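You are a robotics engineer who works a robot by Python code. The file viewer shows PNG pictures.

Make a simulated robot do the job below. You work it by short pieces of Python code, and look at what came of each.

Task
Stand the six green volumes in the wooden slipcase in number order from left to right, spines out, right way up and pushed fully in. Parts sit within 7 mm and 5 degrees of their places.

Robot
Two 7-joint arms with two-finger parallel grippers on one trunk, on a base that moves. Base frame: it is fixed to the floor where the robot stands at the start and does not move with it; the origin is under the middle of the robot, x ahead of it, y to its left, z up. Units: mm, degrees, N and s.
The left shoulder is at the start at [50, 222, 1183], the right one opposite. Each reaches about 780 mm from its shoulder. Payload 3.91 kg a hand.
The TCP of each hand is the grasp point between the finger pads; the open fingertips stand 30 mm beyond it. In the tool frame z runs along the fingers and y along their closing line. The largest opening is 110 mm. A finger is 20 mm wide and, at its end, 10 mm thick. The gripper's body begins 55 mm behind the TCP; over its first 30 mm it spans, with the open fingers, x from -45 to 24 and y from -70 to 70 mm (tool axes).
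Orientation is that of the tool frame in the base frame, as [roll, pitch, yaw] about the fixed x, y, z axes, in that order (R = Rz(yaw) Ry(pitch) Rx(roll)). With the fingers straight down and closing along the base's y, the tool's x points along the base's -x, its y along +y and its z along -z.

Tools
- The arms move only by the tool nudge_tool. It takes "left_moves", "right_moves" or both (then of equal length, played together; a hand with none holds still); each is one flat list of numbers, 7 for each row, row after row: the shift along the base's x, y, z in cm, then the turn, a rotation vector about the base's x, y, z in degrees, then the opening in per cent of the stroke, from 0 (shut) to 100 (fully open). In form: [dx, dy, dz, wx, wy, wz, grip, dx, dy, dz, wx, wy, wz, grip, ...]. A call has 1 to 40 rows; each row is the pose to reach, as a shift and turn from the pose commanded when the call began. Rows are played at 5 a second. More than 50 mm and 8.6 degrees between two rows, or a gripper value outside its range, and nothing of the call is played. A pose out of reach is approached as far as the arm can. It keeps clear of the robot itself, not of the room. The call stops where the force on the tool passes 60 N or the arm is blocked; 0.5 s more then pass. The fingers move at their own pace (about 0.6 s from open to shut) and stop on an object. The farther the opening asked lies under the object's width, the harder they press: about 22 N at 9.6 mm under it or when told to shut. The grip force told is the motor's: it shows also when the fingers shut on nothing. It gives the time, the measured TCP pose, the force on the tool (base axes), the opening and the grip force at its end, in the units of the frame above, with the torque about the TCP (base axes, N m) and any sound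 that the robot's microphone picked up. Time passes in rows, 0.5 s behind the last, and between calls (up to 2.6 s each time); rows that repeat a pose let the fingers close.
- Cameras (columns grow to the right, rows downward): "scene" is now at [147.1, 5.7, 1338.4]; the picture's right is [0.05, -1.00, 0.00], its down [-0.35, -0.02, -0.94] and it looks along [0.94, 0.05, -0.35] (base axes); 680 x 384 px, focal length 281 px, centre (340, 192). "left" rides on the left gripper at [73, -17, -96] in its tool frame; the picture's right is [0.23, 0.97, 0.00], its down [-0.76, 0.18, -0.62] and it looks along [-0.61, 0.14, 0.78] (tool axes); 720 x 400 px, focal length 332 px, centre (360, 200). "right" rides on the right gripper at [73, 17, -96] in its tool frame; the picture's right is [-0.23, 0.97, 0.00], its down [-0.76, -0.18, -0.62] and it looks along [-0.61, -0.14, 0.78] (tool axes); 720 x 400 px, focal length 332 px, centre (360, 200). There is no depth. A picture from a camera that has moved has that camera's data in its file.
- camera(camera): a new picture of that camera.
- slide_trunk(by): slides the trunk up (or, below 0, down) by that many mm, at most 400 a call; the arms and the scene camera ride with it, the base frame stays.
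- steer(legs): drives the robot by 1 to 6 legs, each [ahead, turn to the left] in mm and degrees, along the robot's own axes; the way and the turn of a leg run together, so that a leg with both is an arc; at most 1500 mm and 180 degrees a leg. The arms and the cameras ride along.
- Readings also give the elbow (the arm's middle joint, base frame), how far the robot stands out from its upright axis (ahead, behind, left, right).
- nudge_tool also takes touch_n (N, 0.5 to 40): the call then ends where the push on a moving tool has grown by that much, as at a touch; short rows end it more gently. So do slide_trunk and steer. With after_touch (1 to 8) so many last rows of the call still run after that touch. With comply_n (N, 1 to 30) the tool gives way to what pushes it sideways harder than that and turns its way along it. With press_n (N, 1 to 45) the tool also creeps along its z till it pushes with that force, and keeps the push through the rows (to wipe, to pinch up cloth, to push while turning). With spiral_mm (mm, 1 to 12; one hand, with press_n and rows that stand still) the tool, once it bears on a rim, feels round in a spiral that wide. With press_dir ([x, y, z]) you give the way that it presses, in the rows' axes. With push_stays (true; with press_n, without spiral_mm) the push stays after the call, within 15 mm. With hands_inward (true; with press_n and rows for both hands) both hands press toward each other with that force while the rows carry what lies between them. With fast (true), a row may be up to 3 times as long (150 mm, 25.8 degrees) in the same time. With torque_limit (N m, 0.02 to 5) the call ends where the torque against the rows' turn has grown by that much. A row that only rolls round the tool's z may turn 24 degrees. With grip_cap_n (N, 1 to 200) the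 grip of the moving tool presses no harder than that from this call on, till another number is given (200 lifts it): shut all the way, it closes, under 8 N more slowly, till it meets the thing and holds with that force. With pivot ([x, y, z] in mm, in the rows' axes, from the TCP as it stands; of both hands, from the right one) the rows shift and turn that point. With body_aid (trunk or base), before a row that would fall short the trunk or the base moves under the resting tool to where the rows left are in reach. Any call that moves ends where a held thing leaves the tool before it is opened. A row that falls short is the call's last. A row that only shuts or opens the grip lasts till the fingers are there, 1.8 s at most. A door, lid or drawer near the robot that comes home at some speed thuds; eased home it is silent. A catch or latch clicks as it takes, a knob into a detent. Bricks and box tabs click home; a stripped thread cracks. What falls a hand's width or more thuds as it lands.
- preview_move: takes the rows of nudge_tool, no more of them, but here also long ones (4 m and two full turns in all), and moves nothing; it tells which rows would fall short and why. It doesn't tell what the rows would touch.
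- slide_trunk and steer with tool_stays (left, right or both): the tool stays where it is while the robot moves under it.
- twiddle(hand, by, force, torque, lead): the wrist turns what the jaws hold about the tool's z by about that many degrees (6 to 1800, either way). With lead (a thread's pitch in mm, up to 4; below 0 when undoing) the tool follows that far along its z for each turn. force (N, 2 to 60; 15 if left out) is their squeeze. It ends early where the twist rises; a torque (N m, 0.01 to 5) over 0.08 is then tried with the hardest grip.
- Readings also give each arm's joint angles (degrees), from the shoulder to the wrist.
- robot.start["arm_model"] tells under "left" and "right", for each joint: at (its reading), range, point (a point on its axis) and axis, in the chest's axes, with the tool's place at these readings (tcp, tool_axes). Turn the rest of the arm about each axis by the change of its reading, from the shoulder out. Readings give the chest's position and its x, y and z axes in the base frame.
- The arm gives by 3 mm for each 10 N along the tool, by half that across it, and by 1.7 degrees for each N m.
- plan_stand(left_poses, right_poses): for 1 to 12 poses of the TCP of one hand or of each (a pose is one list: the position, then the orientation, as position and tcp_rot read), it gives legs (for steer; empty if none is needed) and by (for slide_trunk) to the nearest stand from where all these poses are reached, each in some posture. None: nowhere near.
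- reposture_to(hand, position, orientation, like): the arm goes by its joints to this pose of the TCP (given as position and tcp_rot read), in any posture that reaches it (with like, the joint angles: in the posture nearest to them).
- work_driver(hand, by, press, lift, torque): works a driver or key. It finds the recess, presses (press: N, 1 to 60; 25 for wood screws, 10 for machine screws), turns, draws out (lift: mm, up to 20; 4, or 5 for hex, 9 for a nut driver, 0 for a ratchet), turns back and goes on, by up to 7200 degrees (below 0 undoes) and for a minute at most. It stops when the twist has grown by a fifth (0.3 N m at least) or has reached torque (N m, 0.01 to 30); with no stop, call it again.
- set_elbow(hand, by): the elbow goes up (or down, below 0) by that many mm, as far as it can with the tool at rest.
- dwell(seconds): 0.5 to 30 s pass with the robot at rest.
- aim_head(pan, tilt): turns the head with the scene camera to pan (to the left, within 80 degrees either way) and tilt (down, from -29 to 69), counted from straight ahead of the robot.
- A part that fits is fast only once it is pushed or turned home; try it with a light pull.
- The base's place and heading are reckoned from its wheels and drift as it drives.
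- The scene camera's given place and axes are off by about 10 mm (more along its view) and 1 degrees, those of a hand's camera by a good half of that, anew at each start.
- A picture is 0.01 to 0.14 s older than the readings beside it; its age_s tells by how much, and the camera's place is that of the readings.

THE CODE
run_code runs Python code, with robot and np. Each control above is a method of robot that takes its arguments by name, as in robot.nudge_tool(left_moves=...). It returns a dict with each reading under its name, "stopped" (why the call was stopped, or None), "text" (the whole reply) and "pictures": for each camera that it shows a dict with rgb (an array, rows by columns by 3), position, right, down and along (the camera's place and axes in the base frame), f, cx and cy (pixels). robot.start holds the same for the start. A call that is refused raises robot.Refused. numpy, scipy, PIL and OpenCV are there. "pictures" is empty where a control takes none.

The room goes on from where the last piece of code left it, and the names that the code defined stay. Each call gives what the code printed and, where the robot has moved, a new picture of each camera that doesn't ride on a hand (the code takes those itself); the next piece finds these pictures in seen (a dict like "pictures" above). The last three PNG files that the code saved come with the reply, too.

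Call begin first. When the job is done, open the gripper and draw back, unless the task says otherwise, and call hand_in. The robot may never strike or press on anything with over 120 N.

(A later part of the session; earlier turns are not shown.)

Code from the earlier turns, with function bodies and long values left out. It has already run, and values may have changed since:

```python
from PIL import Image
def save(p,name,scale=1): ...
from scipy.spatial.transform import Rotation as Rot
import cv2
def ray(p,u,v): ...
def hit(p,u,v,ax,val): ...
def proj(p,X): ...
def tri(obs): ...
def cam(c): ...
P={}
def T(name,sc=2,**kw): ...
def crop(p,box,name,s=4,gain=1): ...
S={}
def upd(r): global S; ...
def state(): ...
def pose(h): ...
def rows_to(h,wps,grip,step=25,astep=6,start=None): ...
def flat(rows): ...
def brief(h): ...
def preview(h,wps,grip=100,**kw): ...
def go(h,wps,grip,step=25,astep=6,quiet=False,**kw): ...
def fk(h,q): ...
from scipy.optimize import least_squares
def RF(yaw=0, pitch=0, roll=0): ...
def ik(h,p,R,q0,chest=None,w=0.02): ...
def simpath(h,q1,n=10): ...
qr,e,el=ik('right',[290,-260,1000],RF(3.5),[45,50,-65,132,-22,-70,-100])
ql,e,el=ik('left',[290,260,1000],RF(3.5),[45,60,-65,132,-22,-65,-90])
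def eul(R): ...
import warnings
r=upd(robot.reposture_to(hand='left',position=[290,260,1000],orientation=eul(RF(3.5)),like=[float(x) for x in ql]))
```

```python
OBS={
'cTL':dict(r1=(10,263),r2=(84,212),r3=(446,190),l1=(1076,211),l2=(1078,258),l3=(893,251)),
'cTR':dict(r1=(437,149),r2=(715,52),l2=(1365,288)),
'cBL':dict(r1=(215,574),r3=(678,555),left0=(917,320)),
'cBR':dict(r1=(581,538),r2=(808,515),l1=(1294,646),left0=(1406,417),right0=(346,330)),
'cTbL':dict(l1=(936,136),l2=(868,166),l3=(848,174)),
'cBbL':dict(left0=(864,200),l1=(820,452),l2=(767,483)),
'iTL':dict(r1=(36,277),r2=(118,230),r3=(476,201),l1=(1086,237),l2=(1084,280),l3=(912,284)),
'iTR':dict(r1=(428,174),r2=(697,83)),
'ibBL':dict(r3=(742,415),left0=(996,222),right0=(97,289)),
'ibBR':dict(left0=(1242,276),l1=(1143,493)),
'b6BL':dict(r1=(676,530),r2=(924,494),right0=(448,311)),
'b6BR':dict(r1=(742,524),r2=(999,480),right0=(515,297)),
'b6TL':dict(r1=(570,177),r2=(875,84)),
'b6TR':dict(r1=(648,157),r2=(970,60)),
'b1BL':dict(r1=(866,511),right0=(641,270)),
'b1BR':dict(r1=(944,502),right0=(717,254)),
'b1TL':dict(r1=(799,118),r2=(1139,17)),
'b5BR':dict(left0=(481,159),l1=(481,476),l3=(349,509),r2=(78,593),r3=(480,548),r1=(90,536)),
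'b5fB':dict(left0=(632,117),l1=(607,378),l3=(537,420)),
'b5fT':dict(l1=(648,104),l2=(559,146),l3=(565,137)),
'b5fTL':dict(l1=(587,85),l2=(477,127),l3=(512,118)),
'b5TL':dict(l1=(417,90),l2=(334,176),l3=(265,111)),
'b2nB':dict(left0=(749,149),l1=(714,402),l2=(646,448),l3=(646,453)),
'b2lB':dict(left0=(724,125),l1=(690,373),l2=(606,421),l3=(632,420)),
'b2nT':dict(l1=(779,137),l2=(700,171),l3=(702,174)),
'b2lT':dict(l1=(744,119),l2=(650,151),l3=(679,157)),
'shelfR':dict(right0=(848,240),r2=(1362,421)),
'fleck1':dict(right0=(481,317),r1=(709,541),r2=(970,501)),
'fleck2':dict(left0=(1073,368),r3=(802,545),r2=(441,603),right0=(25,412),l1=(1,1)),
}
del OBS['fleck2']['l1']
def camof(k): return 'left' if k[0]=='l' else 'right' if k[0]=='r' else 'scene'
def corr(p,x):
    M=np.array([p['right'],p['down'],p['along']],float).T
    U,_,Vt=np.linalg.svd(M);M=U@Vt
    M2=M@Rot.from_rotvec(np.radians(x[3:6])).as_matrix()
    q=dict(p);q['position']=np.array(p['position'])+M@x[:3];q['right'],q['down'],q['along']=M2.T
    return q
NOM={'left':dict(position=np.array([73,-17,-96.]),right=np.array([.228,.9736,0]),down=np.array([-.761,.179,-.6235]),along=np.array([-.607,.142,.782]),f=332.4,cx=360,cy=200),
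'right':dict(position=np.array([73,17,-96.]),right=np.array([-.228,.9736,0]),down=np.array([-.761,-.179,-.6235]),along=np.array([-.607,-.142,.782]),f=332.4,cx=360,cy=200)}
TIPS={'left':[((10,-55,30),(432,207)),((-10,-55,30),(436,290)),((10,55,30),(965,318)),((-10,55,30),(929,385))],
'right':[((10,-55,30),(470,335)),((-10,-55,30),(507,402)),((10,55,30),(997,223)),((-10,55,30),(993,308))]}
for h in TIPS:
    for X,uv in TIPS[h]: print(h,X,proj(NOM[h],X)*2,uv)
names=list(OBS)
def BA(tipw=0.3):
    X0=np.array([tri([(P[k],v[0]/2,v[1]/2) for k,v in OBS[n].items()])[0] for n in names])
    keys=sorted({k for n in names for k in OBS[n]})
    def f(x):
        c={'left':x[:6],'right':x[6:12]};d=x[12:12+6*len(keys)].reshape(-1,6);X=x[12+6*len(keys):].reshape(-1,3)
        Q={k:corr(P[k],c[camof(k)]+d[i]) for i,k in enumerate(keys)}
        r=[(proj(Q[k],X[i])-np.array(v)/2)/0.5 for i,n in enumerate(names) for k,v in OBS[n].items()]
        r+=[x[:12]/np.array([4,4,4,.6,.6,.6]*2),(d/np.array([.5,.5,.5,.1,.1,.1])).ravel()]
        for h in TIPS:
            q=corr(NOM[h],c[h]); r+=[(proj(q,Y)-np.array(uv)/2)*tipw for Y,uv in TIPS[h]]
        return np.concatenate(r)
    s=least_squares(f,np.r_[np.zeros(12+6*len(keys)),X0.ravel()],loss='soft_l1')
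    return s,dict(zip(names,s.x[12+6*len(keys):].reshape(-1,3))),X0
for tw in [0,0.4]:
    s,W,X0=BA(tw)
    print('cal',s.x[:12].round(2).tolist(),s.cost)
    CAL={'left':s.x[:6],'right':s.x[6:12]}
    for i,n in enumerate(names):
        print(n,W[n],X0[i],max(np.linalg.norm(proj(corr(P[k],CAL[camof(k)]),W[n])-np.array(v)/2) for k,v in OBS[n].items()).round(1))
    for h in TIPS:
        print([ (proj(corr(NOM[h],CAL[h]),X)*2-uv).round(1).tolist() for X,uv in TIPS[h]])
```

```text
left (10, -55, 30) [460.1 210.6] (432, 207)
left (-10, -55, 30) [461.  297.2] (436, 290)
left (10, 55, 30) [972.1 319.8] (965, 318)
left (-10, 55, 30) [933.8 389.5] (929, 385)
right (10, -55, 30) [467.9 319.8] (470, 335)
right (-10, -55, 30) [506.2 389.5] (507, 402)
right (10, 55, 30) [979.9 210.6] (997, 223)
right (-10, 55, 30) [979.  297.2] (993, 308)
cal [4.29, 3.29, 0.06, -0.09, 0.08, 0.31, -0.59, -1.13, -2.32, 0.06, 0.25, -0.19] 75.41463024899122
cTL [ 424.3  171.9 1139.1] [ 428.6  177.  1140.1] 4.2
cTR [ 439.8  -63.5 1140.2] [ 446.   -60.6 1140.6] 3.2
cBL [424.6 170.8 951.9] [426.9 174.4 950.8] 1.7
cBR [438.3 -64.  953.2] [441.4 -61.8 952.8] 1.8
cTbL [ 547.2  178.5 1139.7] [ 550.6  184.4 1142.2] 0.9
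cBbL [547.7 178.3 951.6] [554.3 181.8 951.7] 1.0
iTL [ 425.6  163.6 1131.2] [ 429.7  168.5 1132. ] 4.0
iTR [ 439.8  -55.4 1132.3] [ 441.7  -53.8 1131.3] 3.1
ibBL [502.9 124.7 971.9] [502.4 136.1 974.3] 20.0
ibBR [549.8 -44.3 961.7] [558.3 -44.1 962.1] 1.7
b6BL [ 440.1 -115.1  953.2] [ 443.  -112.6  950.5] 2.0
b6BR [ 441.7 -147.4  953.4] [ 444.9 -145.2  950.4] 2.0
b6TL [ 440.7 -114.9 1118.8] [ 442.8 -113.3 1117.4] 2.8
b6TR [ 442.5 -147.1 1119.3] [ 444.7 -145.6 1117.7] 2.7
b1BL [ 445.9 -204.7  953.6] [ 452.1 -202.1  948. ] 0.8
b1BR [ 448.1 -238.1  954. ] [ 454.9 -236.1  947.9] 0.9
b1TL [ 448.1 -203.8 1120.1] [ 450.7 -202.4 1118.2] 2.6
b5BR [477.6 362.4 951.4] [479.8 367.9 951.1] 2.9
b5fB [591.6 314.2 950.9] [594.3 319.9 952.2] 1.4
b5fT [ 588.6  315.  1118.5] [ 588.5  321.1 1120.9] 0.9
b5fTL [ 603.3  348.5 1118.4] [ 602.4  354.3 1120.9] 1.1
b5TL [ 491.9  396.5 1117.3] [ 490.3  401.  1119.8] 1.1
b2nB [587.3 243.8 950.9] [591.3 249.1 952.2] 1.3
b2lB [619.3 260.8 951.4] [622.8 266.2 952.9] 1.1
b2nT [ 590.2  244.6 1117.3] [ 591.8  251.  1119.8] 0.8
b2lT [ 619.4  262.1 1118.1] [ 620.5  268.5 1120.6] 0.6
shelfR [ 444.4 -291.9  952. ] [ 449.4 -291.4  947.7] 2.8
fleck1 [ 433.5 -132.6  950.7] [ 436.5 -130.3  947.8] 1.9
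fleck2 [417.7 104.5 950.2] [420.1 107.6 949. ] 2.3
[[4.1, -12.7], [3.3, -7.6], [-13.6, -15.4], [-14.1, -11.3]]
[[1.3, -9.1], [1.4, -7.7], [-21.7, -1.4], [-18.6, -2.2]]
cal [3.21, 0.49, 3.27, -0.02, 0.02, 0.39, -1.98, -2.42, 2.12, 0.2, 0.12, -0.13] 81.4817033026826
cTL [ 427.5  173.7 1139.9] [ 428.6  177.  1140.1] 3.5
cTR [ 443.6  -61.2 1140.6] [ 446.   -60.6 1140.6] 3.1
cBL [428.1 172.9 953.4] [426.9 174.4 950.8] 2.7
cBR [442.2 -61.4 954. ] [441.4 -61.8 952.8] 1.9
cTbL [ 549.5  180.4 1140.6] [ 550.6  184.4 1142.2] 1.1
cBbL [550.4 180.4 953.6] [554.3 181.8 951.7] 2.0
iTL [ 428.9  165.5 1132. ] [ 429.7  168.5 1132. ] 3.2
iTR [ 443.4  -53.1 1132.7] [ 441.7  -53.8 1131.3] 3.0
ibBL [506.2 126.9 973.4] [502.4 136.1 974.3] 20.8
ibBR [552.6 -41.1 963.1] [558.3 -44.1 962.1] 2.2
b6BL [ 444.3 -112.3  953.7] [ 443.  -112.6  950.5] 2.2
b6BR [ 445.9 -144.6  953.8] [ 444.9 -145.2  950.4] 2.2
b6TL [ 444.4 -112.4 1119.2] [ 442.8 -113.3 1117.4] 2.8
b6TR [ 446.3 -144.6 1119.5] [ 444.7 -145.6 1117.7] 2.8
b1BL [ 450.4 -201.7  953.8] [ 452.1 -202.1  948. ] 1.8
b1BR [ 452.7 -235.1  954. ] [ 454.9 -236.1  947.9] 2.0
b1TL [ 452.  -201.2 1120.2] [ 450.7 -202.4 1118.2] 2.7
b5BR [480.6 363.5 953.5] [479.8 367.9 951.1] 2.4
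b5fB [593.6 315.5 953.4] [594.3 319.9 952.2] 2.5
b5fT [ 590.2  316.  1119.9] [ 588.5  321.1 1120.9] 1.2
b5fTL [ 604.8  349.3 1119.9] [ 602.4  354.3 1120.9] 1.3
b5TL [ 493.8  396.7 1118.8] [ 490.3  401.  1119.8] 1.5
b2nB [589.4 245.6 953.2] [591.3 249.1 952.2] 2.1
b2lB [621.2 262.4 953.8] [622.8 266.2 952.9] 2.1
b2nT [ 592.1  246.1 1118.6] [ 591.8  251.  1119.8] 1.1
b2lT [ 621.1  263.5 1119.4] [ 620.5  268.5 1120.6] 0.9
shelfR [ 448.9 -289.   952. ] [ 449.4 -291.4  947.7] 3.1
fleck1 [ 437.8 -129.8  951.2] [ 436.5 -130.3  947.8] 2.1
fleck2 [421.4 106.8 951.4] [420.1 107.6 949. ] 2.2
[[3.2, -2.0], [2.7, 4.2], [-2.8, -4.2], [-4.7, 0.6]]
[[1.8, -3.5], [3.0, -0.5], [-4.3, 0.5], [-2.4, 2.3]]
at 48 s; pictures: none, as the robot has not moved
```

```python
OBS['ibBR']['right0']=OBS['ibBL'].pop('right0')
def proj(p,X):
    d=np.array(X,float)-p['position']; z=d@p['along']
    a=(d@p['right'])/z;b=(d@p['down'])/z;k=1+p.get('k1',0)*(a*a+b*b)
    return np.array([p['cx']+p['f']*a*k, p['cy']+p['f']*b*k]).T
def ray(p,u,v):
    a0=(u-p['cx'])/p['f'];b0=(v-p['cy'])/p['f'];a,b=a0,b0
    for i in range(20):
        k=1+p.get('k1',0)*(a*a+b*b);a=a0/k;b=b0/k
    d=np.array(p['along'])+np.array(p['right'])*a+np.array(p['down'])*b
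    return np.array(p['position'],float), d/np.linalg.norm(d)
def corr(p,x):
    M=np.array([p['right'],p['down'],p['along']],float).T
    U,_,Vt=np.linalg.svd(M);M=U@Vt
    M2=M@Rot.from_rotvec(np.radians(x[3:6])).as_matrix()
    q=dict(p);q['position']=np.array(p['position'])+M@x[:3];q['right'],q['down'],q['along']=M2.T
    if len(x)>6: q['f']=p['f']*(1+x[6]/100);q['k1']=x[7]/100
    return q
def BA(tipw=0.3,sd=(.5,.1),si=(2,5)):
    names=list(OBS)
    X0=np.array([tri([(P[k],v[0]/2,v[1]/2) for k,v in OBS[n].items()])[0] for n in names])
    keys=sorted({k for n in names for k in OBS[n]})
    def f(x):
        c={'left':x[:8],'right':x[8:16]};d=x[16:16+6*len(keys)].reshape(-1,6);X=x[16+6*len(keys):].reshape(-1,3)
        Q={k:corr(P[k],c[camof(k)]+np.r_[d[i],0,0]) for i,k in enumerate(keys)}
        r=[(proj(Q[k],X[i])-np.array(v)/2)/0.5 for i,n in enumerate(names) for k,v in OBS[n].items()]
        r+=[x[:16]/np.array([4,4,4,.6,.6,.6,si[0],si[1]]*2),(d/np.array([sd[0]]*3+[sd[1]]*3)).ravel()]
        for h in TIPS:
            q=corr(NOM[h],c[h]); r+=[(proj(q,Y)-np.array(uv)/2)*tipw for Y,uv in TIPS[h]]
        return np.concatenate(r)
    s=least_squares(f,np.r_[np.zeros(16+6*len(keys)),X0.ravel()],loss='soft_l1')
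    return s,dict(zip(names,s.x[16+6*len(keys):].reshape(-1,3))),keys
for sd,si in [((.5,.1),(2,5)),((2,.5),(.01,.01)),((1.5,.3),(2,5))]:
    s,W,keys=BA(0.4,sd,si)
    print('cal',s.x[:16].round(2).tolist(),s.cost)
    CAL={'left':s.x[:8],'right':s.x[8:16]}
    print(dict(zip(keys,s.x[16:16+6*len(keys)].reshape(-1,6).round(1).tolist())))
for n in W:
    print(n,W[n],max(np.linalg.norm(proj(corr(P[k],CAL[camof(k)]),W[n])-np.array(v)/2) for k,v in OBS[n].items()).round(1))
```

```text
cal [3.29, 0.59, 3.68, 0.02, -0.0, 0.39, -0.49, 0.21, -1.77, -2.51, 3.9, 0.2, 0.08, -0.09, -0.78, 0.12] 110.2258121696012
{'l1': [-0.2, -0.1, 0.3, -0.0, -0.0, 0.1], 'l2': [0.1, 0.2, -0.7, -0.0, 0.1, -0.0], 'l3': [0.3, 0.7, 0.0, -0.0, 0.0, -0.0], 'left0': [-0.1, -0.8, -0.0, 0.2, -0.0, -0.0], 'r1': [0.4, -0.0, -0.1, -0.0, 0.0, -0.1], 'r2': [0.3, 0.8, 0.3, -0.1, 0.1, 0.0], 'r3': [-0.2, 0.0, 0.0, 0.0, -0.0, 0.0], 'right0': [-0.4, -0.5, -0.3, 0.1, -0.1, 0.0]}
cal [3.32, 0.25, 4.29, -0.02, -0.06, 0.33, 0.0, 0.0, -1.96, -2.9, 3.29, 0.09, 0.11, -0.03, 0.0, 0.0] 97.36731858909867
{'l1': [-0.2, -0.3, 0.2, -0.1, -0.0, 0.2], 'l2': [0.1, 0.5, -1.7, -0.1, -0.0, -0.1], 'l3': [1.0, 1.1, 0.4, -0.0, -0.1, 0.0], 'left0': [-0.5, -1.0, 0.2, 0.2, 0.0, 0.1], 'r1': [1.0, -0.3, 0.0, -0.0, -0.0, -0.2], 'r2': [0.3, 0.6, 0.7, -0.2, 0.2, -0.0], 'r3': [0.2, 0.0, 0.1, 0.0, 0.0, 0.1], 'right0': [-1.2, -0.4, -1.1, 0.2, 0.1, -0.1]}
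cal [2.86, 0.35, 3.14, 0.0, 0.11, 0.39, 0.57, 0.33, -1.8, -2.82, 2.93, 0.13, 0.06, -0.04, 0.28, 0.13] 98.6438914347247
{'l1': [-0.4, -0.2, 0.2, -0.1, 0.0, 0.1], 'l2': [0.0, 0.5, -1.5, -0.1, 0.0, -0.1], 'l3': [0.9, 1.1, 0.0, -0.0, -0.0, 0.0], 'left0': [-0.3, -1.2, 0.2, 0.3, 0.0, 0.1], 'r1': [0.9, -0.1, -0.0, -0.0, -0.1, -0.1], 'r2': [0.2, 0.7, 0.6, -0.2, 0.2, 0.0], 'r3': [0.2, -0.0, 0.1, 0.0, 0.0, 0.1], 'right0': [-1.0, -0.6, -0.8, 0.2, -0.0, -0.0]}
cTL [ 428.6  173.3 1139.3] 4.0
cTR [ 444.7  -61.1 1140. ] 3.1
cBL [429.1 173.  953.3] 3.2
cBR [443.5 -60.9 953.6] 2.3
cTbL [ 550.   180.1 1139.8] 1.8
cBbL [549.5 180.7 954.2] 2.6
iTL [ 429.8  165.1 1131.4] 3.5
iTR [ 444.8  -52.9 1132.2] 3.0
ibBL [480.9 139.1 982.7] 7.1
ibBR [450.   48.1 994.4] 29.4
b6BL [ 445.5 -111.8  953.4] 2.7
b6BR [ 447.3 -144.   953.4] 2.4
b6TL [ 445.9 -112.1 1118.6] 2.7
b6TR [ 447.9 -144.2 1118.9] 2.6
b1BL [ 451.9 -201.2  953.3] 2.4
b1BR [ 454.8 -234.6  953.2] 2.5
b1TL [ 453.9 -200.8 1119.5] 2.4
b5BR [481.4 362.8 953.5] 2.8
b5fB [593.5 314.7 953.6] 3.1
b5fT [ 591.1  315.4 1119. ] 1.7
b5fTL [ 605.8  348.6 1119. ] 1.8
b5TL [ 495.5  396.5 1118. ] 2.0
b2nB [589.1 245.2 953.5] 2.7
b2lB [620.6 261.9 954.2] 2.6
b2nT [ 592.6  245.7 1117.8] 1.6
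b2lT [ 621.6  262.9 1118.5] 1.4
shelfR [ 451.3 -288.6  950.9] 2.8
fleck1 [ 439.1 -129.3  950.8] 2.4
fleck2 [422.7 107.  951.2] 2.7
at 48 s; pictures: none, as the robot has not moved
```

```python
OBS['ibBL']=dict(r3=(742,415),right0=(97,289)); OBS['ibBR']=dict(left0=(1242,276),l1=(1143,493))
s,W,keys=BA(0.4,(1.5,.25),(.01,.01))
CAL={'left':s.x[:8],'right':s.x[8:16]};print(s.x[:16].round(2).tolist(),s.cost)
print(dict(zip(keys,s.x[16:16+6*len(keys)].reshape(-1,6).round(1).tolist())))
for n in W: print(n,W[n])
def ang(v): return np.degrees(np.arctan2(v[1],v[0]))
print('front',ang(W['cTL']-W['cTR'])-90,ang(W['cBL']-W['cBR'])-90,'side',ang(W['cTbL']-W['cTL']),ang(W['cBbL']-W['cBL']))
print('outer w',np.linalg.norm(W['cTL']-W['cTR']),'inner w',np.linalg.norm(W['iTL']-W['iTR']),np.linalg.norm(W['ibBL']-W['ibBR']))
print('b5 depth',np.linalg.norm(W['b5fB']-W['b5BR']),'ang',ang(W['b5fB']-W['b5BR']),'thick',np.linalg.norm(W['b5fT']-W['b5fTL']))
print('b2 thick',np.linalg.norm(W['b2nB']-W['b2lB']),ang(W['b2lB']-W['b2nB'])-90)
q=corr(P['l2'],CAL['left'])
fb=hit(q,755/2,399/2,2,953);ft=hit(q,817/2,172/2,2,1118.5);print(fb,ft,ang(fb-W['b2nB']),np.linalg.norm(fb-W['b2nB']))
q=corr(P['left0'],CAL['left']);print('shelf front left',hit(q,303/2,216/2,2,952),'back',hit(q,690/2,92/2,2,952))
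q=corr(P['l1'],CAL['left']);print('back',hit(q,660/2,333/2,2,952))
q=corr(P['l3'],CAL['left']);print('back',hit(q,600/2,373/2,2,952))
```

```text
[3.38, 0.25, 4.19, -0.02, -0.07, 0.34, 0.0, 0.0, -1.88, -2.62, 3.21, 0.18, 0.09, -0.1, -0.0, 0.0] 26.829717211463983
{'l1': [-0.4, -0.3, 0.3, -0.1, 0.0, 0.1], 'l2': [0.0, 0.6, -1.7, -0.1, 0.0, -0.1], 'l3': [0.4, 0.9, 0.4, -0.0, 0.0, -0.0], 'left0': [0.3, -1.2, 0.0, 0.2, -0.1, 0.1], 'r1': [0.9, -0.2, -0.2, -0.0, -0.0, -0.1], 'r2': [0.2, 0.9, 0.5, -0.1, 0.1, 0.0], 'r3': [0.0, -0.1, 0.1, 0.0, -0.0, 0.1], 'right0': [-0.8, -0.4, -0.7, 0.2, -0.0, -0.0]}
cTL [ 428.3  173.9 1139.5]
cTR [ 444.7  -61.  1140.3]
cBL [428.8 173.2 953.2]
cBR [443.5 -61.1 953.6]
cTbL [ 550.2  180.7 1140.2]
cBbL [550.6 180.9 953.5]
iTL [ 429.6  165.7 1131.7]
iTR [ 444.7  -52.8 1132.4]
ibBL [541.7 170.  963.5]
ibBR [553.8 -40.6 962.5]
b6BL [ 445.5 -112.   953.4]
b6BR [ 447.2 -144.3  953.5]
b6TL [ 445.8 -112.2 1118.8]
b6TR [ 447.7 -144.4 1119.2]
b1BL [ 451.6 -201.6  953.5]
b1BR [ 454.2 -235.   953.5]
b1TL [ 453.5 -201.1 1119.8]
b5BR [481.  363.5 953.4]
b5fB [594.  315.8 953.1]
b5fT [ 591.1  316.4 1119.3]
b5fTL [ 605.8  349.7 1119.3]
b5TL [ 494.8  397.  1118.3]
b2nB [590.  245.9 952.8]
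b2lB [621.6 262.9 953.5]
b2nT [ 592.8  246.5 1118.1]
b2lT [ 621.9  263.9 1118.9]
shelfR [ 450.7 -289.   951.4]
fleck1 [ 439.  -129.5  950.8]
fleck2 [422.5 107.2 951.1]
front 3.9978981164712337 3.604453802495584 side 3.1945472173629335 3.602819082378557
outer w 235.4881035412969 inner w 219.02992229048954 210.94871934012434
b5 depth 122.68616236623745 ang -22.881532626875167 thick 36.40278919450541
b2 thick 35.87236079445482 -61.86601455419971
[652.1 141.9 953. ] [ 654.2  142.1 1118.5] -59.18123920460948 121.1345292527132
shelf front left [398.  394.1 952. ] back [673.  288.7 952. ]
back [679.7 284.8 952. ]
back [677.8 301.9 952. ]
at 48 s; pictures: none, as the robot has not moved
```

```python
def crops(items,name,s=8):
    ims=[]
    for p,(u,v),(w,h) in items:
        im=Image.fromarray(p['rgb']).crop((int(u-w/2),int(v-h/2),int(u-w/2)+w,int(v-h/2)+h)); ims.append(im.resize((w*s,h*s),Image.BICUBIC))
    o=Image.new('RGB',(sum(i.width for i in ims)+10*len(ims),max(i.height for i in ims)),'white');x=0
    for i in ims:o.paste(i,(x,0));x+=i.width+10
    o.save(name)
crops([(P['r2'],(395,250),(60,60)),(P['left0'],(470,150),(60,60)),(P['right0'],(168,158),(60,60))],'c1.png')
crops([(P['l2'],(225,95),(130,80)),(P['r1'],(425,62),(70,80))],'c2.png',7)
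```

```text
at 48 s; pictures: c1.png, c2.png
```

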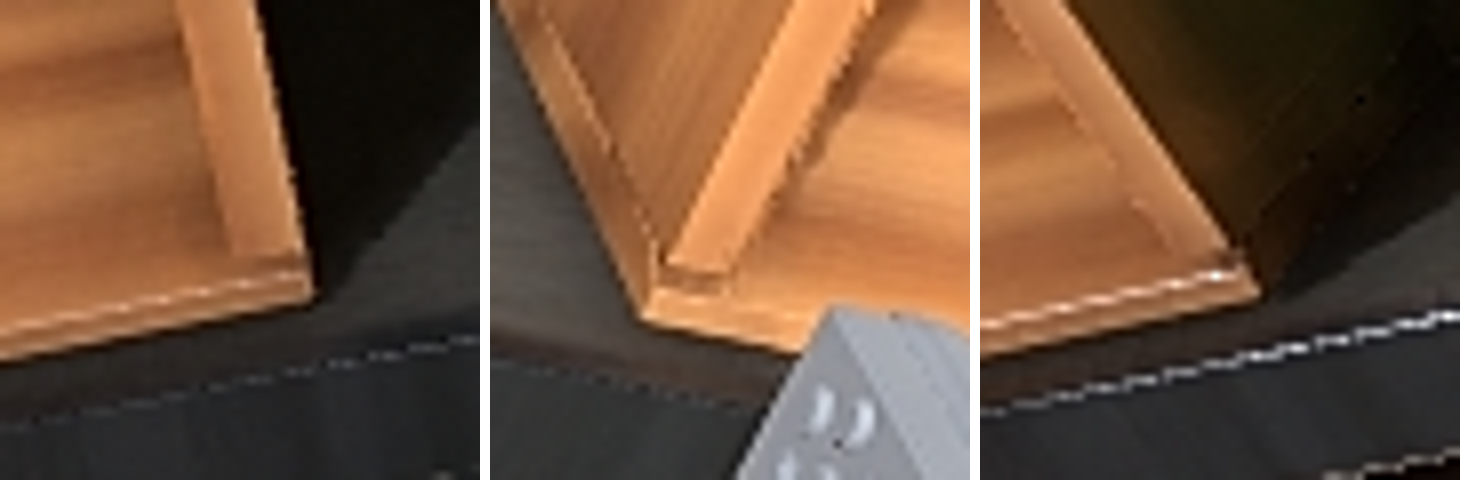

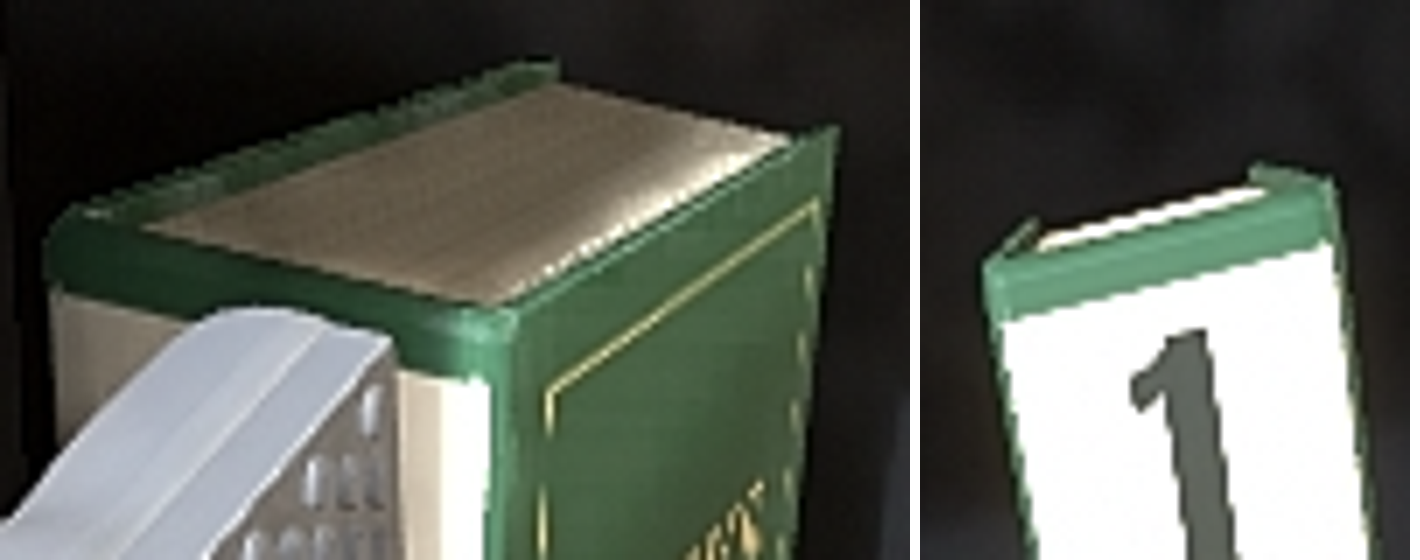

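```python
TH=3.6;O=np.array([436.2,56.2,0.]);U=np.array([np.cos(np.radians(TH)),np.sin(np.radians(TH)),0]);V=np.array([-U[1],U[0],0]);Z=np.array([0,0,1.])
def C(u,v,z): return O+u*U+v*V+z*Z
def uvz(X): d=np.array(X)-O; return np.array([d@U,d@V,d[2]])
def rep(h):
    p,R=pose(h);M=R.as_matrix();F=np.array(S[h+'_wrist_force'])
    print(h,'uvz',uvz(p),'yaw %.1f pitch %.1f roll %.1f'%(ang(M[:,2]),-np.degrees(np.arcsin(M[2,2])),np.degrees(np.arcsin(M[2,1]))),'F',np.array([F@U,F@V,F[2]]),'T',S[h+'_torque'],'open',S[h+'_opening'],'gf',S[h+'_grasp_force'],'stop',S.get('stopped'))
def mv(h,wps,grip,step=25,astep=6,hold=0,show=True,**kw):
    rows=rows_to(h,wps,grip,step,astep); rows+= [rows[-1]]*hold
    assert len(rows)<=40,len(rows)
    r=upd(robot.nudge_tool(**{h+'_moves':flat(rows)},**kw))
    if show: rep(h)
    extra=[l for l in r['text'].split('\n') if not any(l.startswith(k) for k in ['time_s','left_','right_','trunk travel','robot x','stands out','chest','head pan','left joints allow','right joints allow'])]
    if extra: print('  >>',extra)
    return r
def goto(h,p,R,grip,tol=0.7,**kw):
    r=mv(h,[(p,R)],grip,show=False,**kw)
    for i in range(2):
        p1,R1=pose(h)
        if r['stopped'] or (np.linalg.norm(p1-p)<tol and np.degrees((R1*R.inv()).magnitude())<0.3): break
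        r=mv(h,[(p,R)],grip,show=False,hold=1)
    rep(h); return r
def probe(h,d,grip,n=2,step=0.5):
    p,R=pose(h); return mv(h,[(p+np.array(d),None)],grip,step=step,touch_n=n)
R0=RF(TH)
goto('right',C(-70,-70,990),R0,0)
goto('right',C(-10,-70,980),R0,0)
probe('right',[0,0,-16],0)
state();rep('right')
goto('right',C(-10,-70,985),R0,0)
```

```text
right uvz [-68.  -70.7 990.3] yaw 3.5 pitch -0.0 roll -0.1 F [ 0.2 -0.5  0.8] T [0.01, 0.0, -0.03] open 0.1 gf 16.2 stop None
right uvz [-11.3 -70.2 978.4] yaw 3.5 pitch -0.0 roll -0.0 F [ 0.3 -0.4  0.3] T [-0.01, -0.02, -0.02] open 0.1 gf 16.5 stop None
right uvz [ -9.6 -71.3 969.8] yaw 4.0 pitch -0.1 roll -0.1 F [-0.1 -0.7  0.1] T [0.03, 0.05, 0.0] open 0.1 gf 16.1 stop stopped in row 25 (right hand): the force on the tool changed by as much as was asked; the commanded pose now lies on the row's line, as far along as the tool got
  >> ["stopped in row 25 (right hand): the force on the tool changed by as much as was asked; the commanded pose now lies on the row's line, as far along as the tool got"]
right uvz [ -9.7 -71.3 969.8] yaw 4.1 pitch -0.1 roll -0.1 F [-0.4  0.   0.7] T [0.0, -0.01, 0.0] open 0.1 gf 16.4 stop None
right uvz [-10.2 -68.7 985.4] yaw 3.4 pitch -0.1 roll -0.1 F [ 0.6 -0.1 -0.5] T [-0.01, 0.02, 0.0] open 0.1 gf 16.8 stop None
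at 62 s; pictures: scene
```

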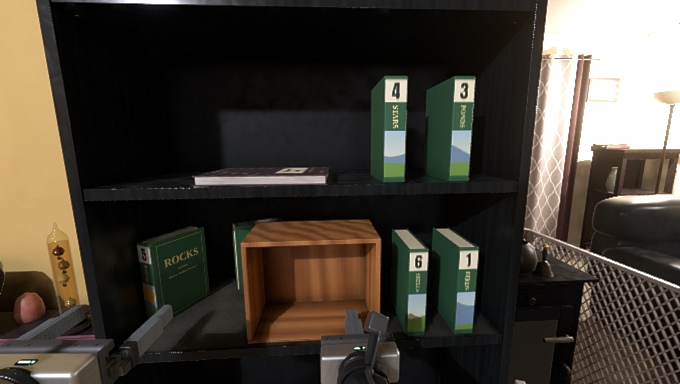

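```python
goto('right',C(-12,-70,1112),R0,0)
probe('right',[0,0,18],0,n=3)
goto('right',C(-12,-90,1040),R0,0)
probe('right',-18*V,0,n=3)
goto('right',C(-12,0,1040),R0,0)
goto('right',C(-12,90,1040),R0,0)
probe('right',18*V,0,n=3)
goto('right',C(-12,70,978),R0,0)
probe('right',[0,0,-16],0,n=3)
goto('right',C(-12,70,1000),R0,0)
brief('right')
```

```text
right uvz [ -13.   -69.8 1113.1] yaw 3.5 pitch 0.3 roll 0.2 F [-0.3  0.3  1.1] T [0.01, 0.02, -0.01] open 0.1 gf 16.0 stop None
right uvz [ -12.3  -69.  1123.1] yaw 3.7 pitch 0.3 roll 0.2 F [-0.8  0.9 -2.1] T [-0.02, 0.02, 0.01] open 0.1 gf 16.3 stop stopped in row 23 (right hand): the force on the tool changed by as much as was asked; the commanded pose now lies on the row's line, as far along as the tool got
  >> ["stopped in row 23 (right hand): the force on the tool changed by as much as was asked; the commanded pose now lies on the row's line, as far along as the tool got"]
right uvz [ -11.9  -88.8 1041.9] yaw 3.2 pitch -0.2 roll 0.2 F [-0.1  0.5  0.2] T [0.02, -0.05, 0.04] open 0.1 gf 16.0 stop None
right uvz [ -11.7 -101.2 1042.1] yaw 3.4 pitch -0.2 roll 0.3 F [-0.3  0.5 -1.2] T [0.05, -0.01, 0.02] open 0.1 gf 16.6 stop stopped in row 28 (right hand): the force on the tool changed by as much as was asked; the commanded pose now lies on the row's line, as far along as the tool got
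  >> ["stopped in row 28 (right hand): the force on the tool changed by as much as was asked; the commanded pose now lies on the row's line, as far along as the tool got"]
right uvz [ -10.    -2.4 1039.1] yaw 3.5 pitch 0.2 roll 0.0 F [ 0.1 -0.   0.4] T [-0.03, 0.01, 0.03] open 0.1 gf 16.0 stop None
right uvz [ -11.7   88.9 1040.8] yaw 3.5 pitch -0.3 roll 0.1 F [-0.2  0.2 -0.4] T [-0.02, -0.01, -0.03] open 0.1 gf 16.0 stop None
right uvz [ -11.8   99.6 1037.5] yaw 3.9 pitch -0.2 roll 0.0 F [ 0.8 -0.9 -0.4] T [-0.02, 0.02, -0.01] open 0.1 gf 16.6 stop stopped in row 26 (right hand): the force on the tool changed by as much as was asked; the commanded pose now lies on the row's line, as far along as the tool got
  >> ["stopped in row 26 (right hand): the force on the tool changed by as much as was asked; the commanded pose now lies on the row's line, as far along as the tool got"]
right uvz [-10.8  70.5 979. ] yaw 3.5 pitch 0.2 roll -0.1 F [ 0.4  1.1 -0.5] T [0.0, 0.0, 0.0] open 0.1 gf 16.3 stop None
right uvz [-13.   70.1 968.7] yaw 3.3 pitch 0.1 roll -0.1 F [-0.3  0.   0.8] T [-0.01, -0.01, 0.02] open 0.1 gf 16.3 stop stopped in row 24 (right hand): the force on the tool changed by as much as was asked; the commanded pose now lies on the row's line, as far along as the tool got
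  >> ["stopped in row 24 (right hand): the force on the tool changed by as much as was asked; the commanded pose now lies on the row's line, as far along as the tool got"]
right uvz [ -12.7   71.1 1000.5] yaw 3.9 pitch 0.2 roll -0.0 F [ 0.8 -0.2  0.2] T [0.02, -0.01, -0.02] open 0.1 gf 16.0 stop None
right pos [419.1, 126.4, 1000.5] rot [-178.2, -89.8, 2.1] F [0.8, -0.2, 0.2] T [0.02, -0.01, -0.02] open 0.1 gf 16.0 
   q [55.7, -9.3, -72.2, 73.4, -36.0, -70.1, -100.2] elb [129.5, -155.5, 966.3] chest [-159.8, -1.6, 1124.6] stopped None
at 99 s; pictures: scene
```

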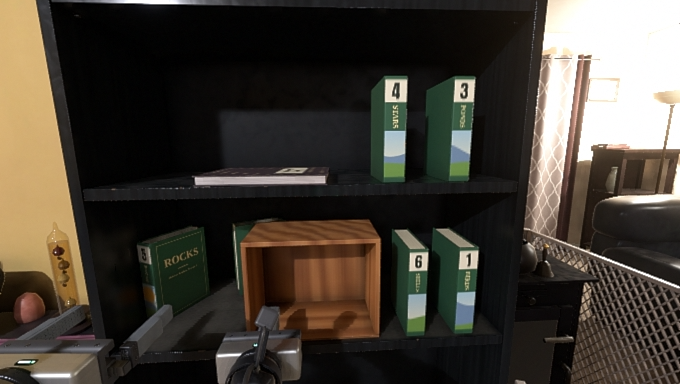

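```python
CM={}
def cm_reset(h):
    p,R=pose(h); CM[h]=dict(p=p,R=R,P=np.eye(3)*1.0,PR=1.0)
def cm_upd(h):
    p,R=pose(h);c=CM[h]
    K=c['P']@np.linalg.inv(c['P']+np.eye(3)); c['p']=c['p']+K@(p-c['p']); c['P']=(np.eye(3)-K)@c['P']+0.02*np.eye(3)
    k=c['PR']/(c['PR']+1); c['R']=Rot.from_rotvec(k*(R*c['R'].inv()).as_rotvec())*c['R']; c['PR']=(1-k)*c['PR']+0.02
def cp(h): return CM[h]['p'].copy(),CM[h]['R']
def rep(h):
    p,R=pose(h);M=R.as_matrix();F=np.array(S[h+'_wrist_force'])
    print(h,'uvz',uvz(p),'cmd',uvz(CM[h]['p']),'ypr %.1f %.1f %.1f'%(ang(M[:,2]),-np.degrees(np.arcsin(M[2,2])),np.degrees(np.arcsin(M[2,1]))),'F',np.array([F@U,F@V,F[2]]),'T',S[h+'_torque'],'open',S[h+'_opening'],'gf',S[h+'_grasp_force'],'STOP' if S.get('stopped') else '')
GR={'left':100,'right':0}
def mv(h,wps,grip=None,step=25,astep=6,hold=0,show=True,free=True,**kw):
    grip=GR[h] if grip is None else grip; GR[h]=grip
    p0,Rr=cp(h)
    rows=rows_to(h,wps,grip,step,astep,start=(p0,Rr)); rows+= [rows[-1]]*hold
    assert len(rows)<=40,len(rows)
    r=upd(robot.nudge_tool(**{h+'_moves':flat(rows)},**kw))
    c=CM[h]; last=np.array(rows[-1])
    tp=p0+last[:3]*10; tR=Rot.from_rotvec(np.radians(last[3:6]))*Rr
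    pm,Rm=pose(h)
    if r['stopped'] or 'comply_n' in kw or 'press_n' in kw or np.linalg.norm(pm-tp)>6:
        d=tp-p0
        if len(wps)==1 and np.linalg.norm(d)>0 and np.linalg.norm(last[3:6])<1 and 'comply_n' not in kw and 'press_n' not in kw and r['stopped'] and "row's line" in r['stopped']:
            d=d/np.linalg.norm(d); c['p']=p0+d*((pm-p0)@d); c['P']=c['P']+2*np.outer(d,d)
        else: cm_reset(h)
    else:
        c['p']=tp;c['R']=tR
        if free: cm_upd(h)
    if show: rep(h)
    extra=[l for l in r['text'].split('\n') if not any(l.startswith(k) for k in ['time_s','left_','right_','trunk travel','robot x','stands out','chest','head pan','left joints allow','right joints allow'])]
    if extra: print('  >>',[e[:230] for e in extra])
    return r
def rel(h,d,grip=None,**kw): return mv(h,[(cp(h)[0]+np.array(d,float),None)],grip,**kw)
def probe(h,d,n=3,step=0.5,**kw): return rel(h,d,step=step,touch_n=n,free=False,**kw)
cm_reset('left');cm_reset('right')
for u,v,z in [(-40,70,1000),(-80,70,1020),(-80,0,1030),(-80,-60,1030),(-80,-120,1030),(-80,-184,1030),(-80,-184,1034),(-80,-184,1030)]:
    mv('right',[(C(u,v,z),R0)])
for n in ['b6BL','b6BR','b6TL','b6TR','b1BL','b1BR','b1TL']: print(n,uvz(W[n]))
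```

```text
right uvz [-39.7  71.  998.8] cmd [-39.9  70.5 999.4] ypr 4.0 0.2 0.0 F [-0.3  0.  -0.5] T [0.0, -0.01, 0.02] open 0.1 gf 16.4 
right uvz [ -81.3   69.5 1018.8] cmd [ -80.4   69.8 1019.6] ypr 3.5 -0.3 0.1 F [-0.6  0.3  0.7] T [0.0, 0.01, 0.03] open 0.1 gf 16.4 
right uvz [ -80.    -1.7 1031.3] cmd [ -80.    -0.4 1030.3] ypr 3.5 -0.2 0.1 F [-0.  -0.3  1.4] T [0.01, 0.03, 0.0] open 0.1 gf 16.1 
right uvz [ -79.1  -58.5 1031.1] cmd [ -79.8  -59.7 1030.2] ypr 3.4 -0.3 0.1 F [-0.  -0.4 -0.2] T [0.01, -0.03, 0.02] open 0.1 gf 16.5 
right uvz [ -81.9 -117.7 1032.1] cmd [ -80.4 -119.5 1030.4] ypr 3.4 -0.2 0.0 F [-0.3 -0.2 -0.2] T [0.0, -0.01, -0.01] open 0.1 gf 16.6 
right uvz [ -79.6 -184.8 1031.2] cmd [ -79.9 -184.1 1030.2] ypr 3.5 0.2 -0.0 F [0.2 0.8 0.8] T [-0.01, 0.01, 0.0] open 0.1 gf 16.4 
right uvz [ -80.4 -183.9 1034. ] cmd [ -80.1 -184.  1034. ] ypr 3.3 0.3 0.0 F [ 0.2 -0.6  0.7] T [0.01, -0.04, 0.02] open 0.1 gf 16.7 
right uvz [ -80.2 -185.4 1029.9] cmd [ -80.  -184.2 1030. ] ypr 3.4 0.2 -0.0 F [-0.5  0.8 -0.5] T [0.04, 0.01, -0.02] open 0.1 gf 16.1 
b6BL [  -1.3 -168.4  953.4]
b6BR [  -1.6 -200.8  953.5]
b6TL [  -1.  -168.6 1118.8]
b6TR [  -1.1 -200.9 1119.2]
b1BL [  -0.8 -258.3  953.5]
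b1BR [  -0.3 -291.8  953.5]
b1TL [   1.1 -257.8 1119.8]
at 105 s; pictures: scene
```

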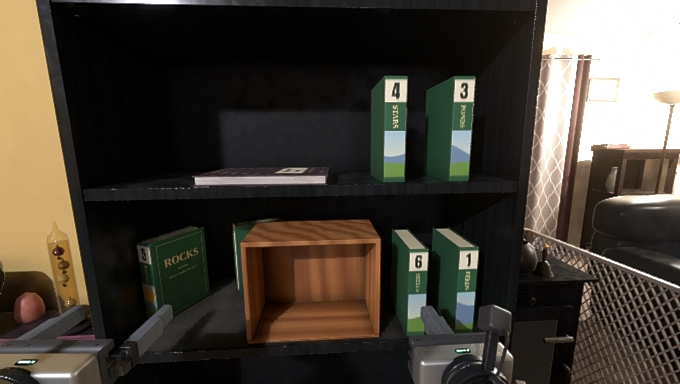

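```python
def hc(h):
    p=cam(h); return corr(p,CAL[h])
def hcc(h):
    # hand picture with the camera placed from the tracked pose
    q=hc(h); p,R=pose(h); p2,R2=cp(h); D=(R2*R.inv()).as_matrix()
    q['position']=p2+D@(q['position']-p)
    for k in ['right','down','along']: q[k]=D@q[k]
    return q
def overlay(p,segs,name,sc=2,box=None):
    a=cv2.resize(p['rgb'],None,fx=sc,fy=sc,interpolation=cv2.INTER_CUBIC)
    for A,B,col in segs:
        if (A-p['position'])@p['along']<5 or (B-p['position'])@p['along']<5: continue
        a0=proj(p,A)*sc-0.5;b0=proj(p,B)*sc-0.5
        cv2.line(a,tuple(int(x*16) for x in a0),tuple(int(x*16) for x in b0),col,1,cv2.LINE_AA,4)
    im=Image.fromarray(a)
    if box: im=im.crop([b*sc for b in box])
    im.save(name)
def boxsegs(o,a,b,c,col=(255,0,0)):
    sg=[]
    for i in (0,1):
        for j in (0,1):
            sg+=[(o+i*b+j*c,o+i*b+j*c+a,col),(o+i*a+j*c,o+i*a+j*c+b,col),(o+i*a+j*b,o+i*a+j*b+c,col)]
    return sg
BT,BD,BH=35,121,166
def booksegs(spine_c,yaw,col=(255,0,0)):
    a=np.array([np.cos(np.radians(yaw)),np.sin(np.radians(yaw)),0]);b=np.array([-a[1],a[0],0])
    return boxsegs(np.array(spine_c)-b*BT/2,a*BD,b*BT,Z*BH,col)
CASE=boxsegs(C(0,-110.3,960.5),U*114,V*219.5,Z*172,(0,255,255))
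mv('right',[(C(-45,-184.7,1030),R0)],55,hold=3)
q=hcc('right');overlay(q,booksegs(C(-1.5,-184.7,952.5),TH)+booksegs(C(-1,-275,952.5),TH)+CASE,'o.png')
```

```text
right uvz [ -46.7 -187.9 1029.6] cmd [ -45.3 -185.2 1029.9] ypr 3.5 -0.3 0.0 F [0.1 0.3 1.1] T [0.04, 0.02, 0.0] open 60.3 gf 0.0
at 107 s; pictures: scene, o.png
```

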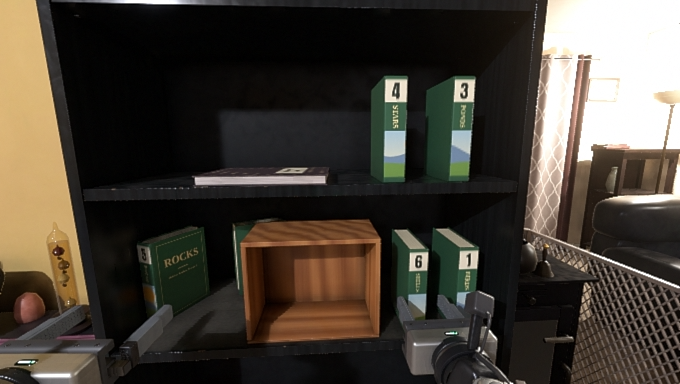

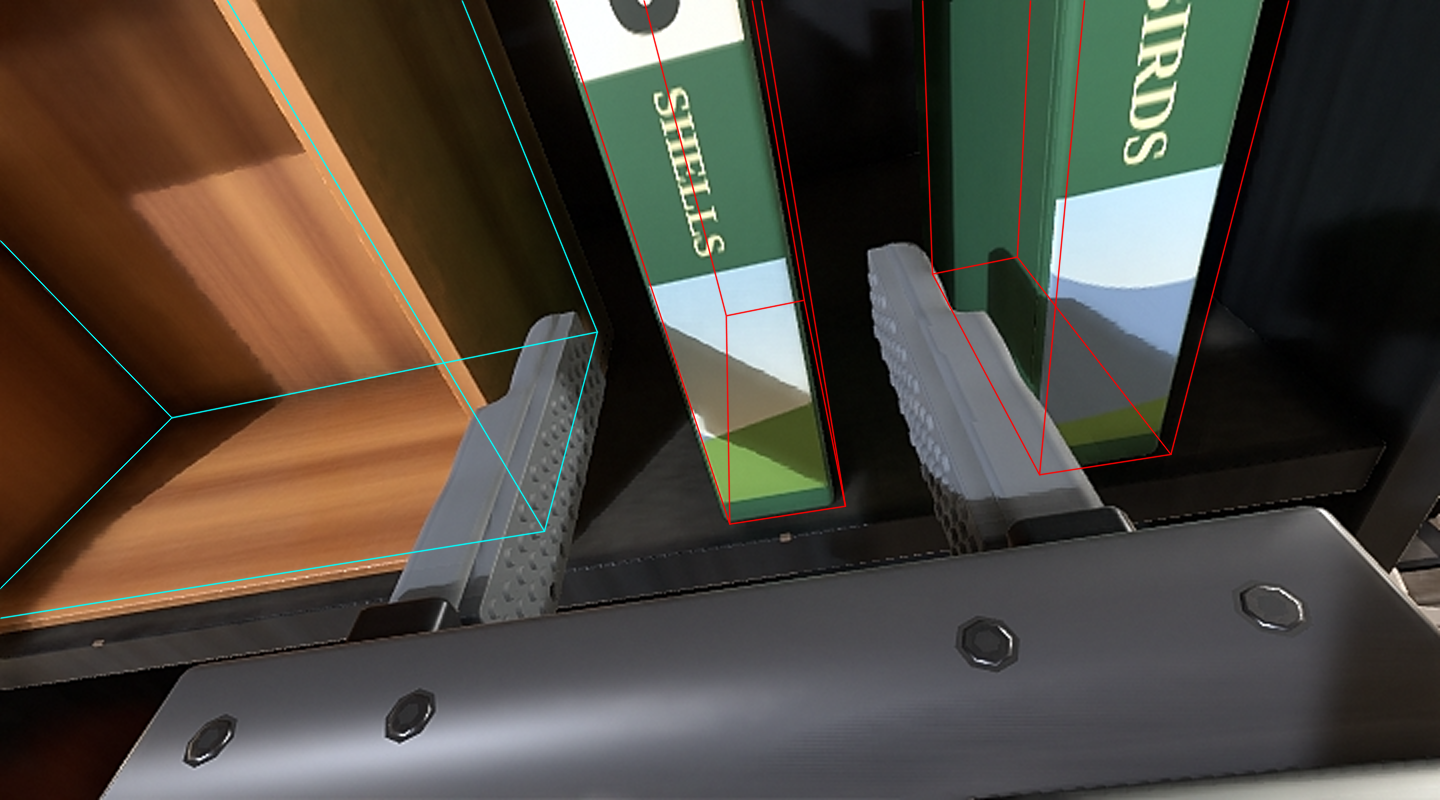

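```python
mv('right',[(C(8,-184,1030),R0)],55,step=10,hold=1)
rel('right',[0,0,0],0,hold=6,free=False)
qa=hcc('right');overlay(qa,booksegs(C(-1.5,-184,952.5),TH),'o1.png')
rel('right',[0,0,10],0,step=3,hold=3)
qb=hcc('right');overlay(qb,booksegs(C(-1.5,-184,962.5),TH),'o2.png')
```

```text
right uvz [  10.3 -183.7 1030. ] cmd [   8.3 -184.  1030. ] ypr 3.3 -0.1 0.0 F [-0.4  0.  -0.1] T [-0.02, -0.01, 0.0] open 60.3 gf 0.0 
right uvz [  10.6 -184.1 1030.1] cmd [   8.3 -184.  1030. ] ypr 3.9 -0.2 0.0 F [0.5 0.7 0.3] T [0.01, 0.01, -0.09] open 34.0 gf 22.4 
right uvz [  10.1 -184.3 1039.9] cmd [   8.6 -184.  1040. ] ypr 3.9 0.2 0.1 F [ 0.4  0.3 -4.1] T [0.03, 0.26, -0.01] open 34.0 gf 21.8
at 112 s; pictures: scene, o1.png, o2.png
```

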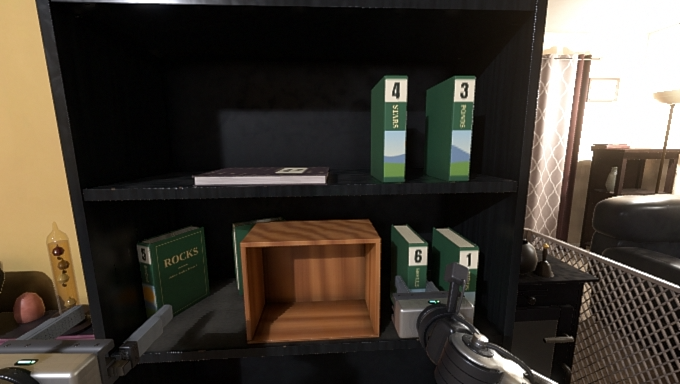

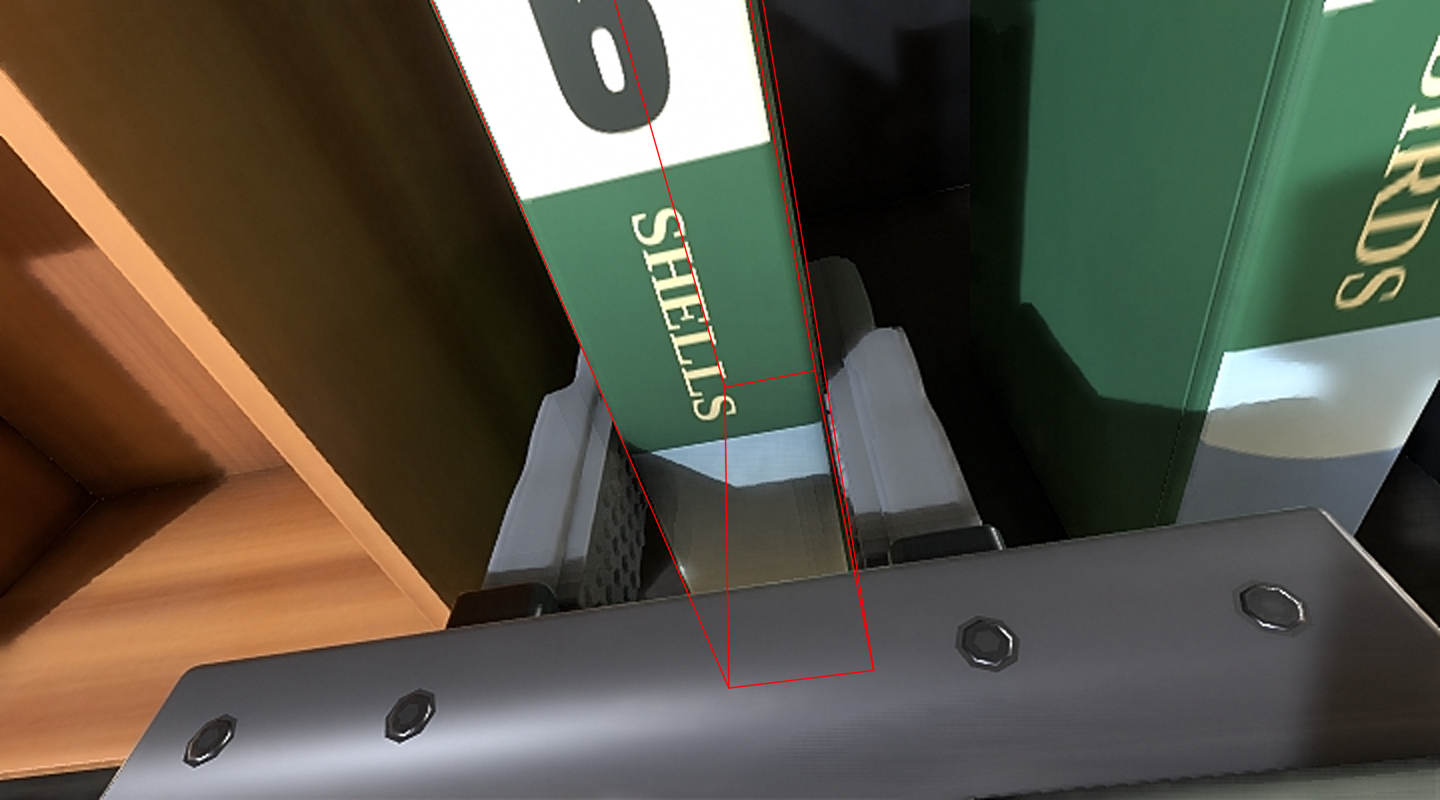

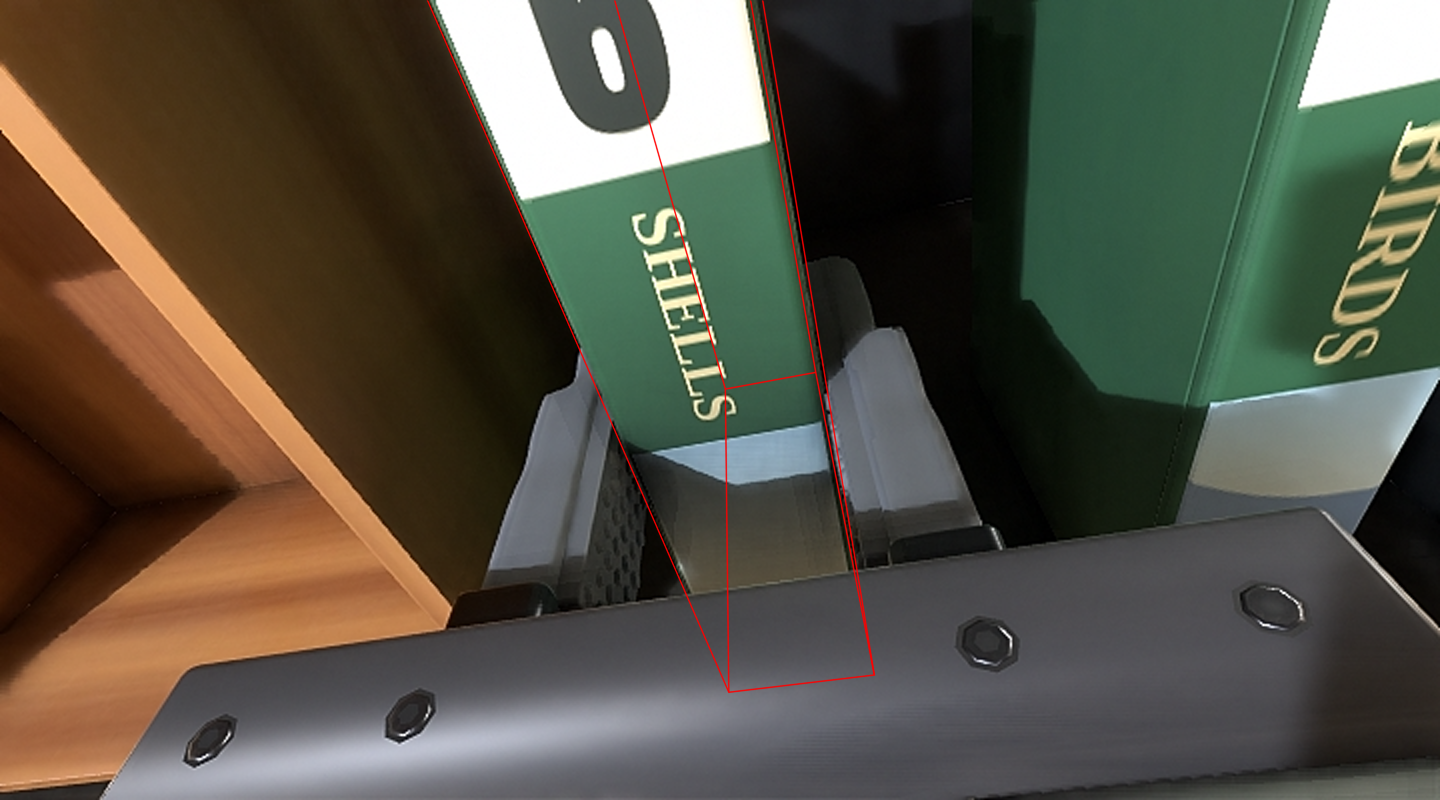

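```python
mv('right',[(C(-135,-184,1041),R0)],0,step=15)
mv('right',[(C(-135,-88,1041),R0)],0,step=15)
mv('right',[(C(-120,-88,1041),R0)],0,step=8,hold=2)
brief('right')
def held(h,off=-10,dz=-77.5,col=(255,0,0)):
    p,R=cp(h);M=R.as_matrix()
    return boxsegs(p+M[:,2]*off+M[:,0]*dz-M[:,1]*BT/2,M[:,2]*BD,M[:,1]*BT,M[:,0]*BH,col)
q=hcc('right');overlay(q,held('right')+CASE,'o1.png')
robot.aim_head(pan=0,tilt=22)
save(cam('scene'),'s.png',2)
```

```text
right uvz [-136.3 -184.4 1040.6] cmd [-135.2 -184.1 1040.9] ypr 3.8 0.1 0.0 F [-0.9  0.6 -4.9] T [0.0, 0.25, -0.01] open 34.0 gf 22.1 
right uvz [-134.5  -90.5 1041.9] cmd [-134.9  -88.3 1041.1] ypr 3.6 -0.0 -0.0 F [-0.4  0.8 -4. ] T [-0.03, 0.22, 0.01] open 34.0 gf 21.7 
right uvz [-120.3  -89.8 1041.4] cmd [-120.   -88.2 1041.1] ypr 3.7 0.1 0.1 F [-0.4 -0.3 -4. ] T [0.01, 0.25, 0.03] open 34.0 gf 21.8 
right pos [321.8, -41.0, 1041.4] rot [120.5, -89.9, 63.2] F [-0.4, -0.3, -4.0] T [0.01, 0.25, 0.03] open 34.0 gf 21.8 
   q [47.5, 22.9, -67.4, 125.2, -29.4, -84.3, -113.2] elb [102.3, -320.4, 937.6] chest [-159.1, -1.0, 1123.4] stopped None
at 119 s; pictures: scene, o1.png, s.png
```

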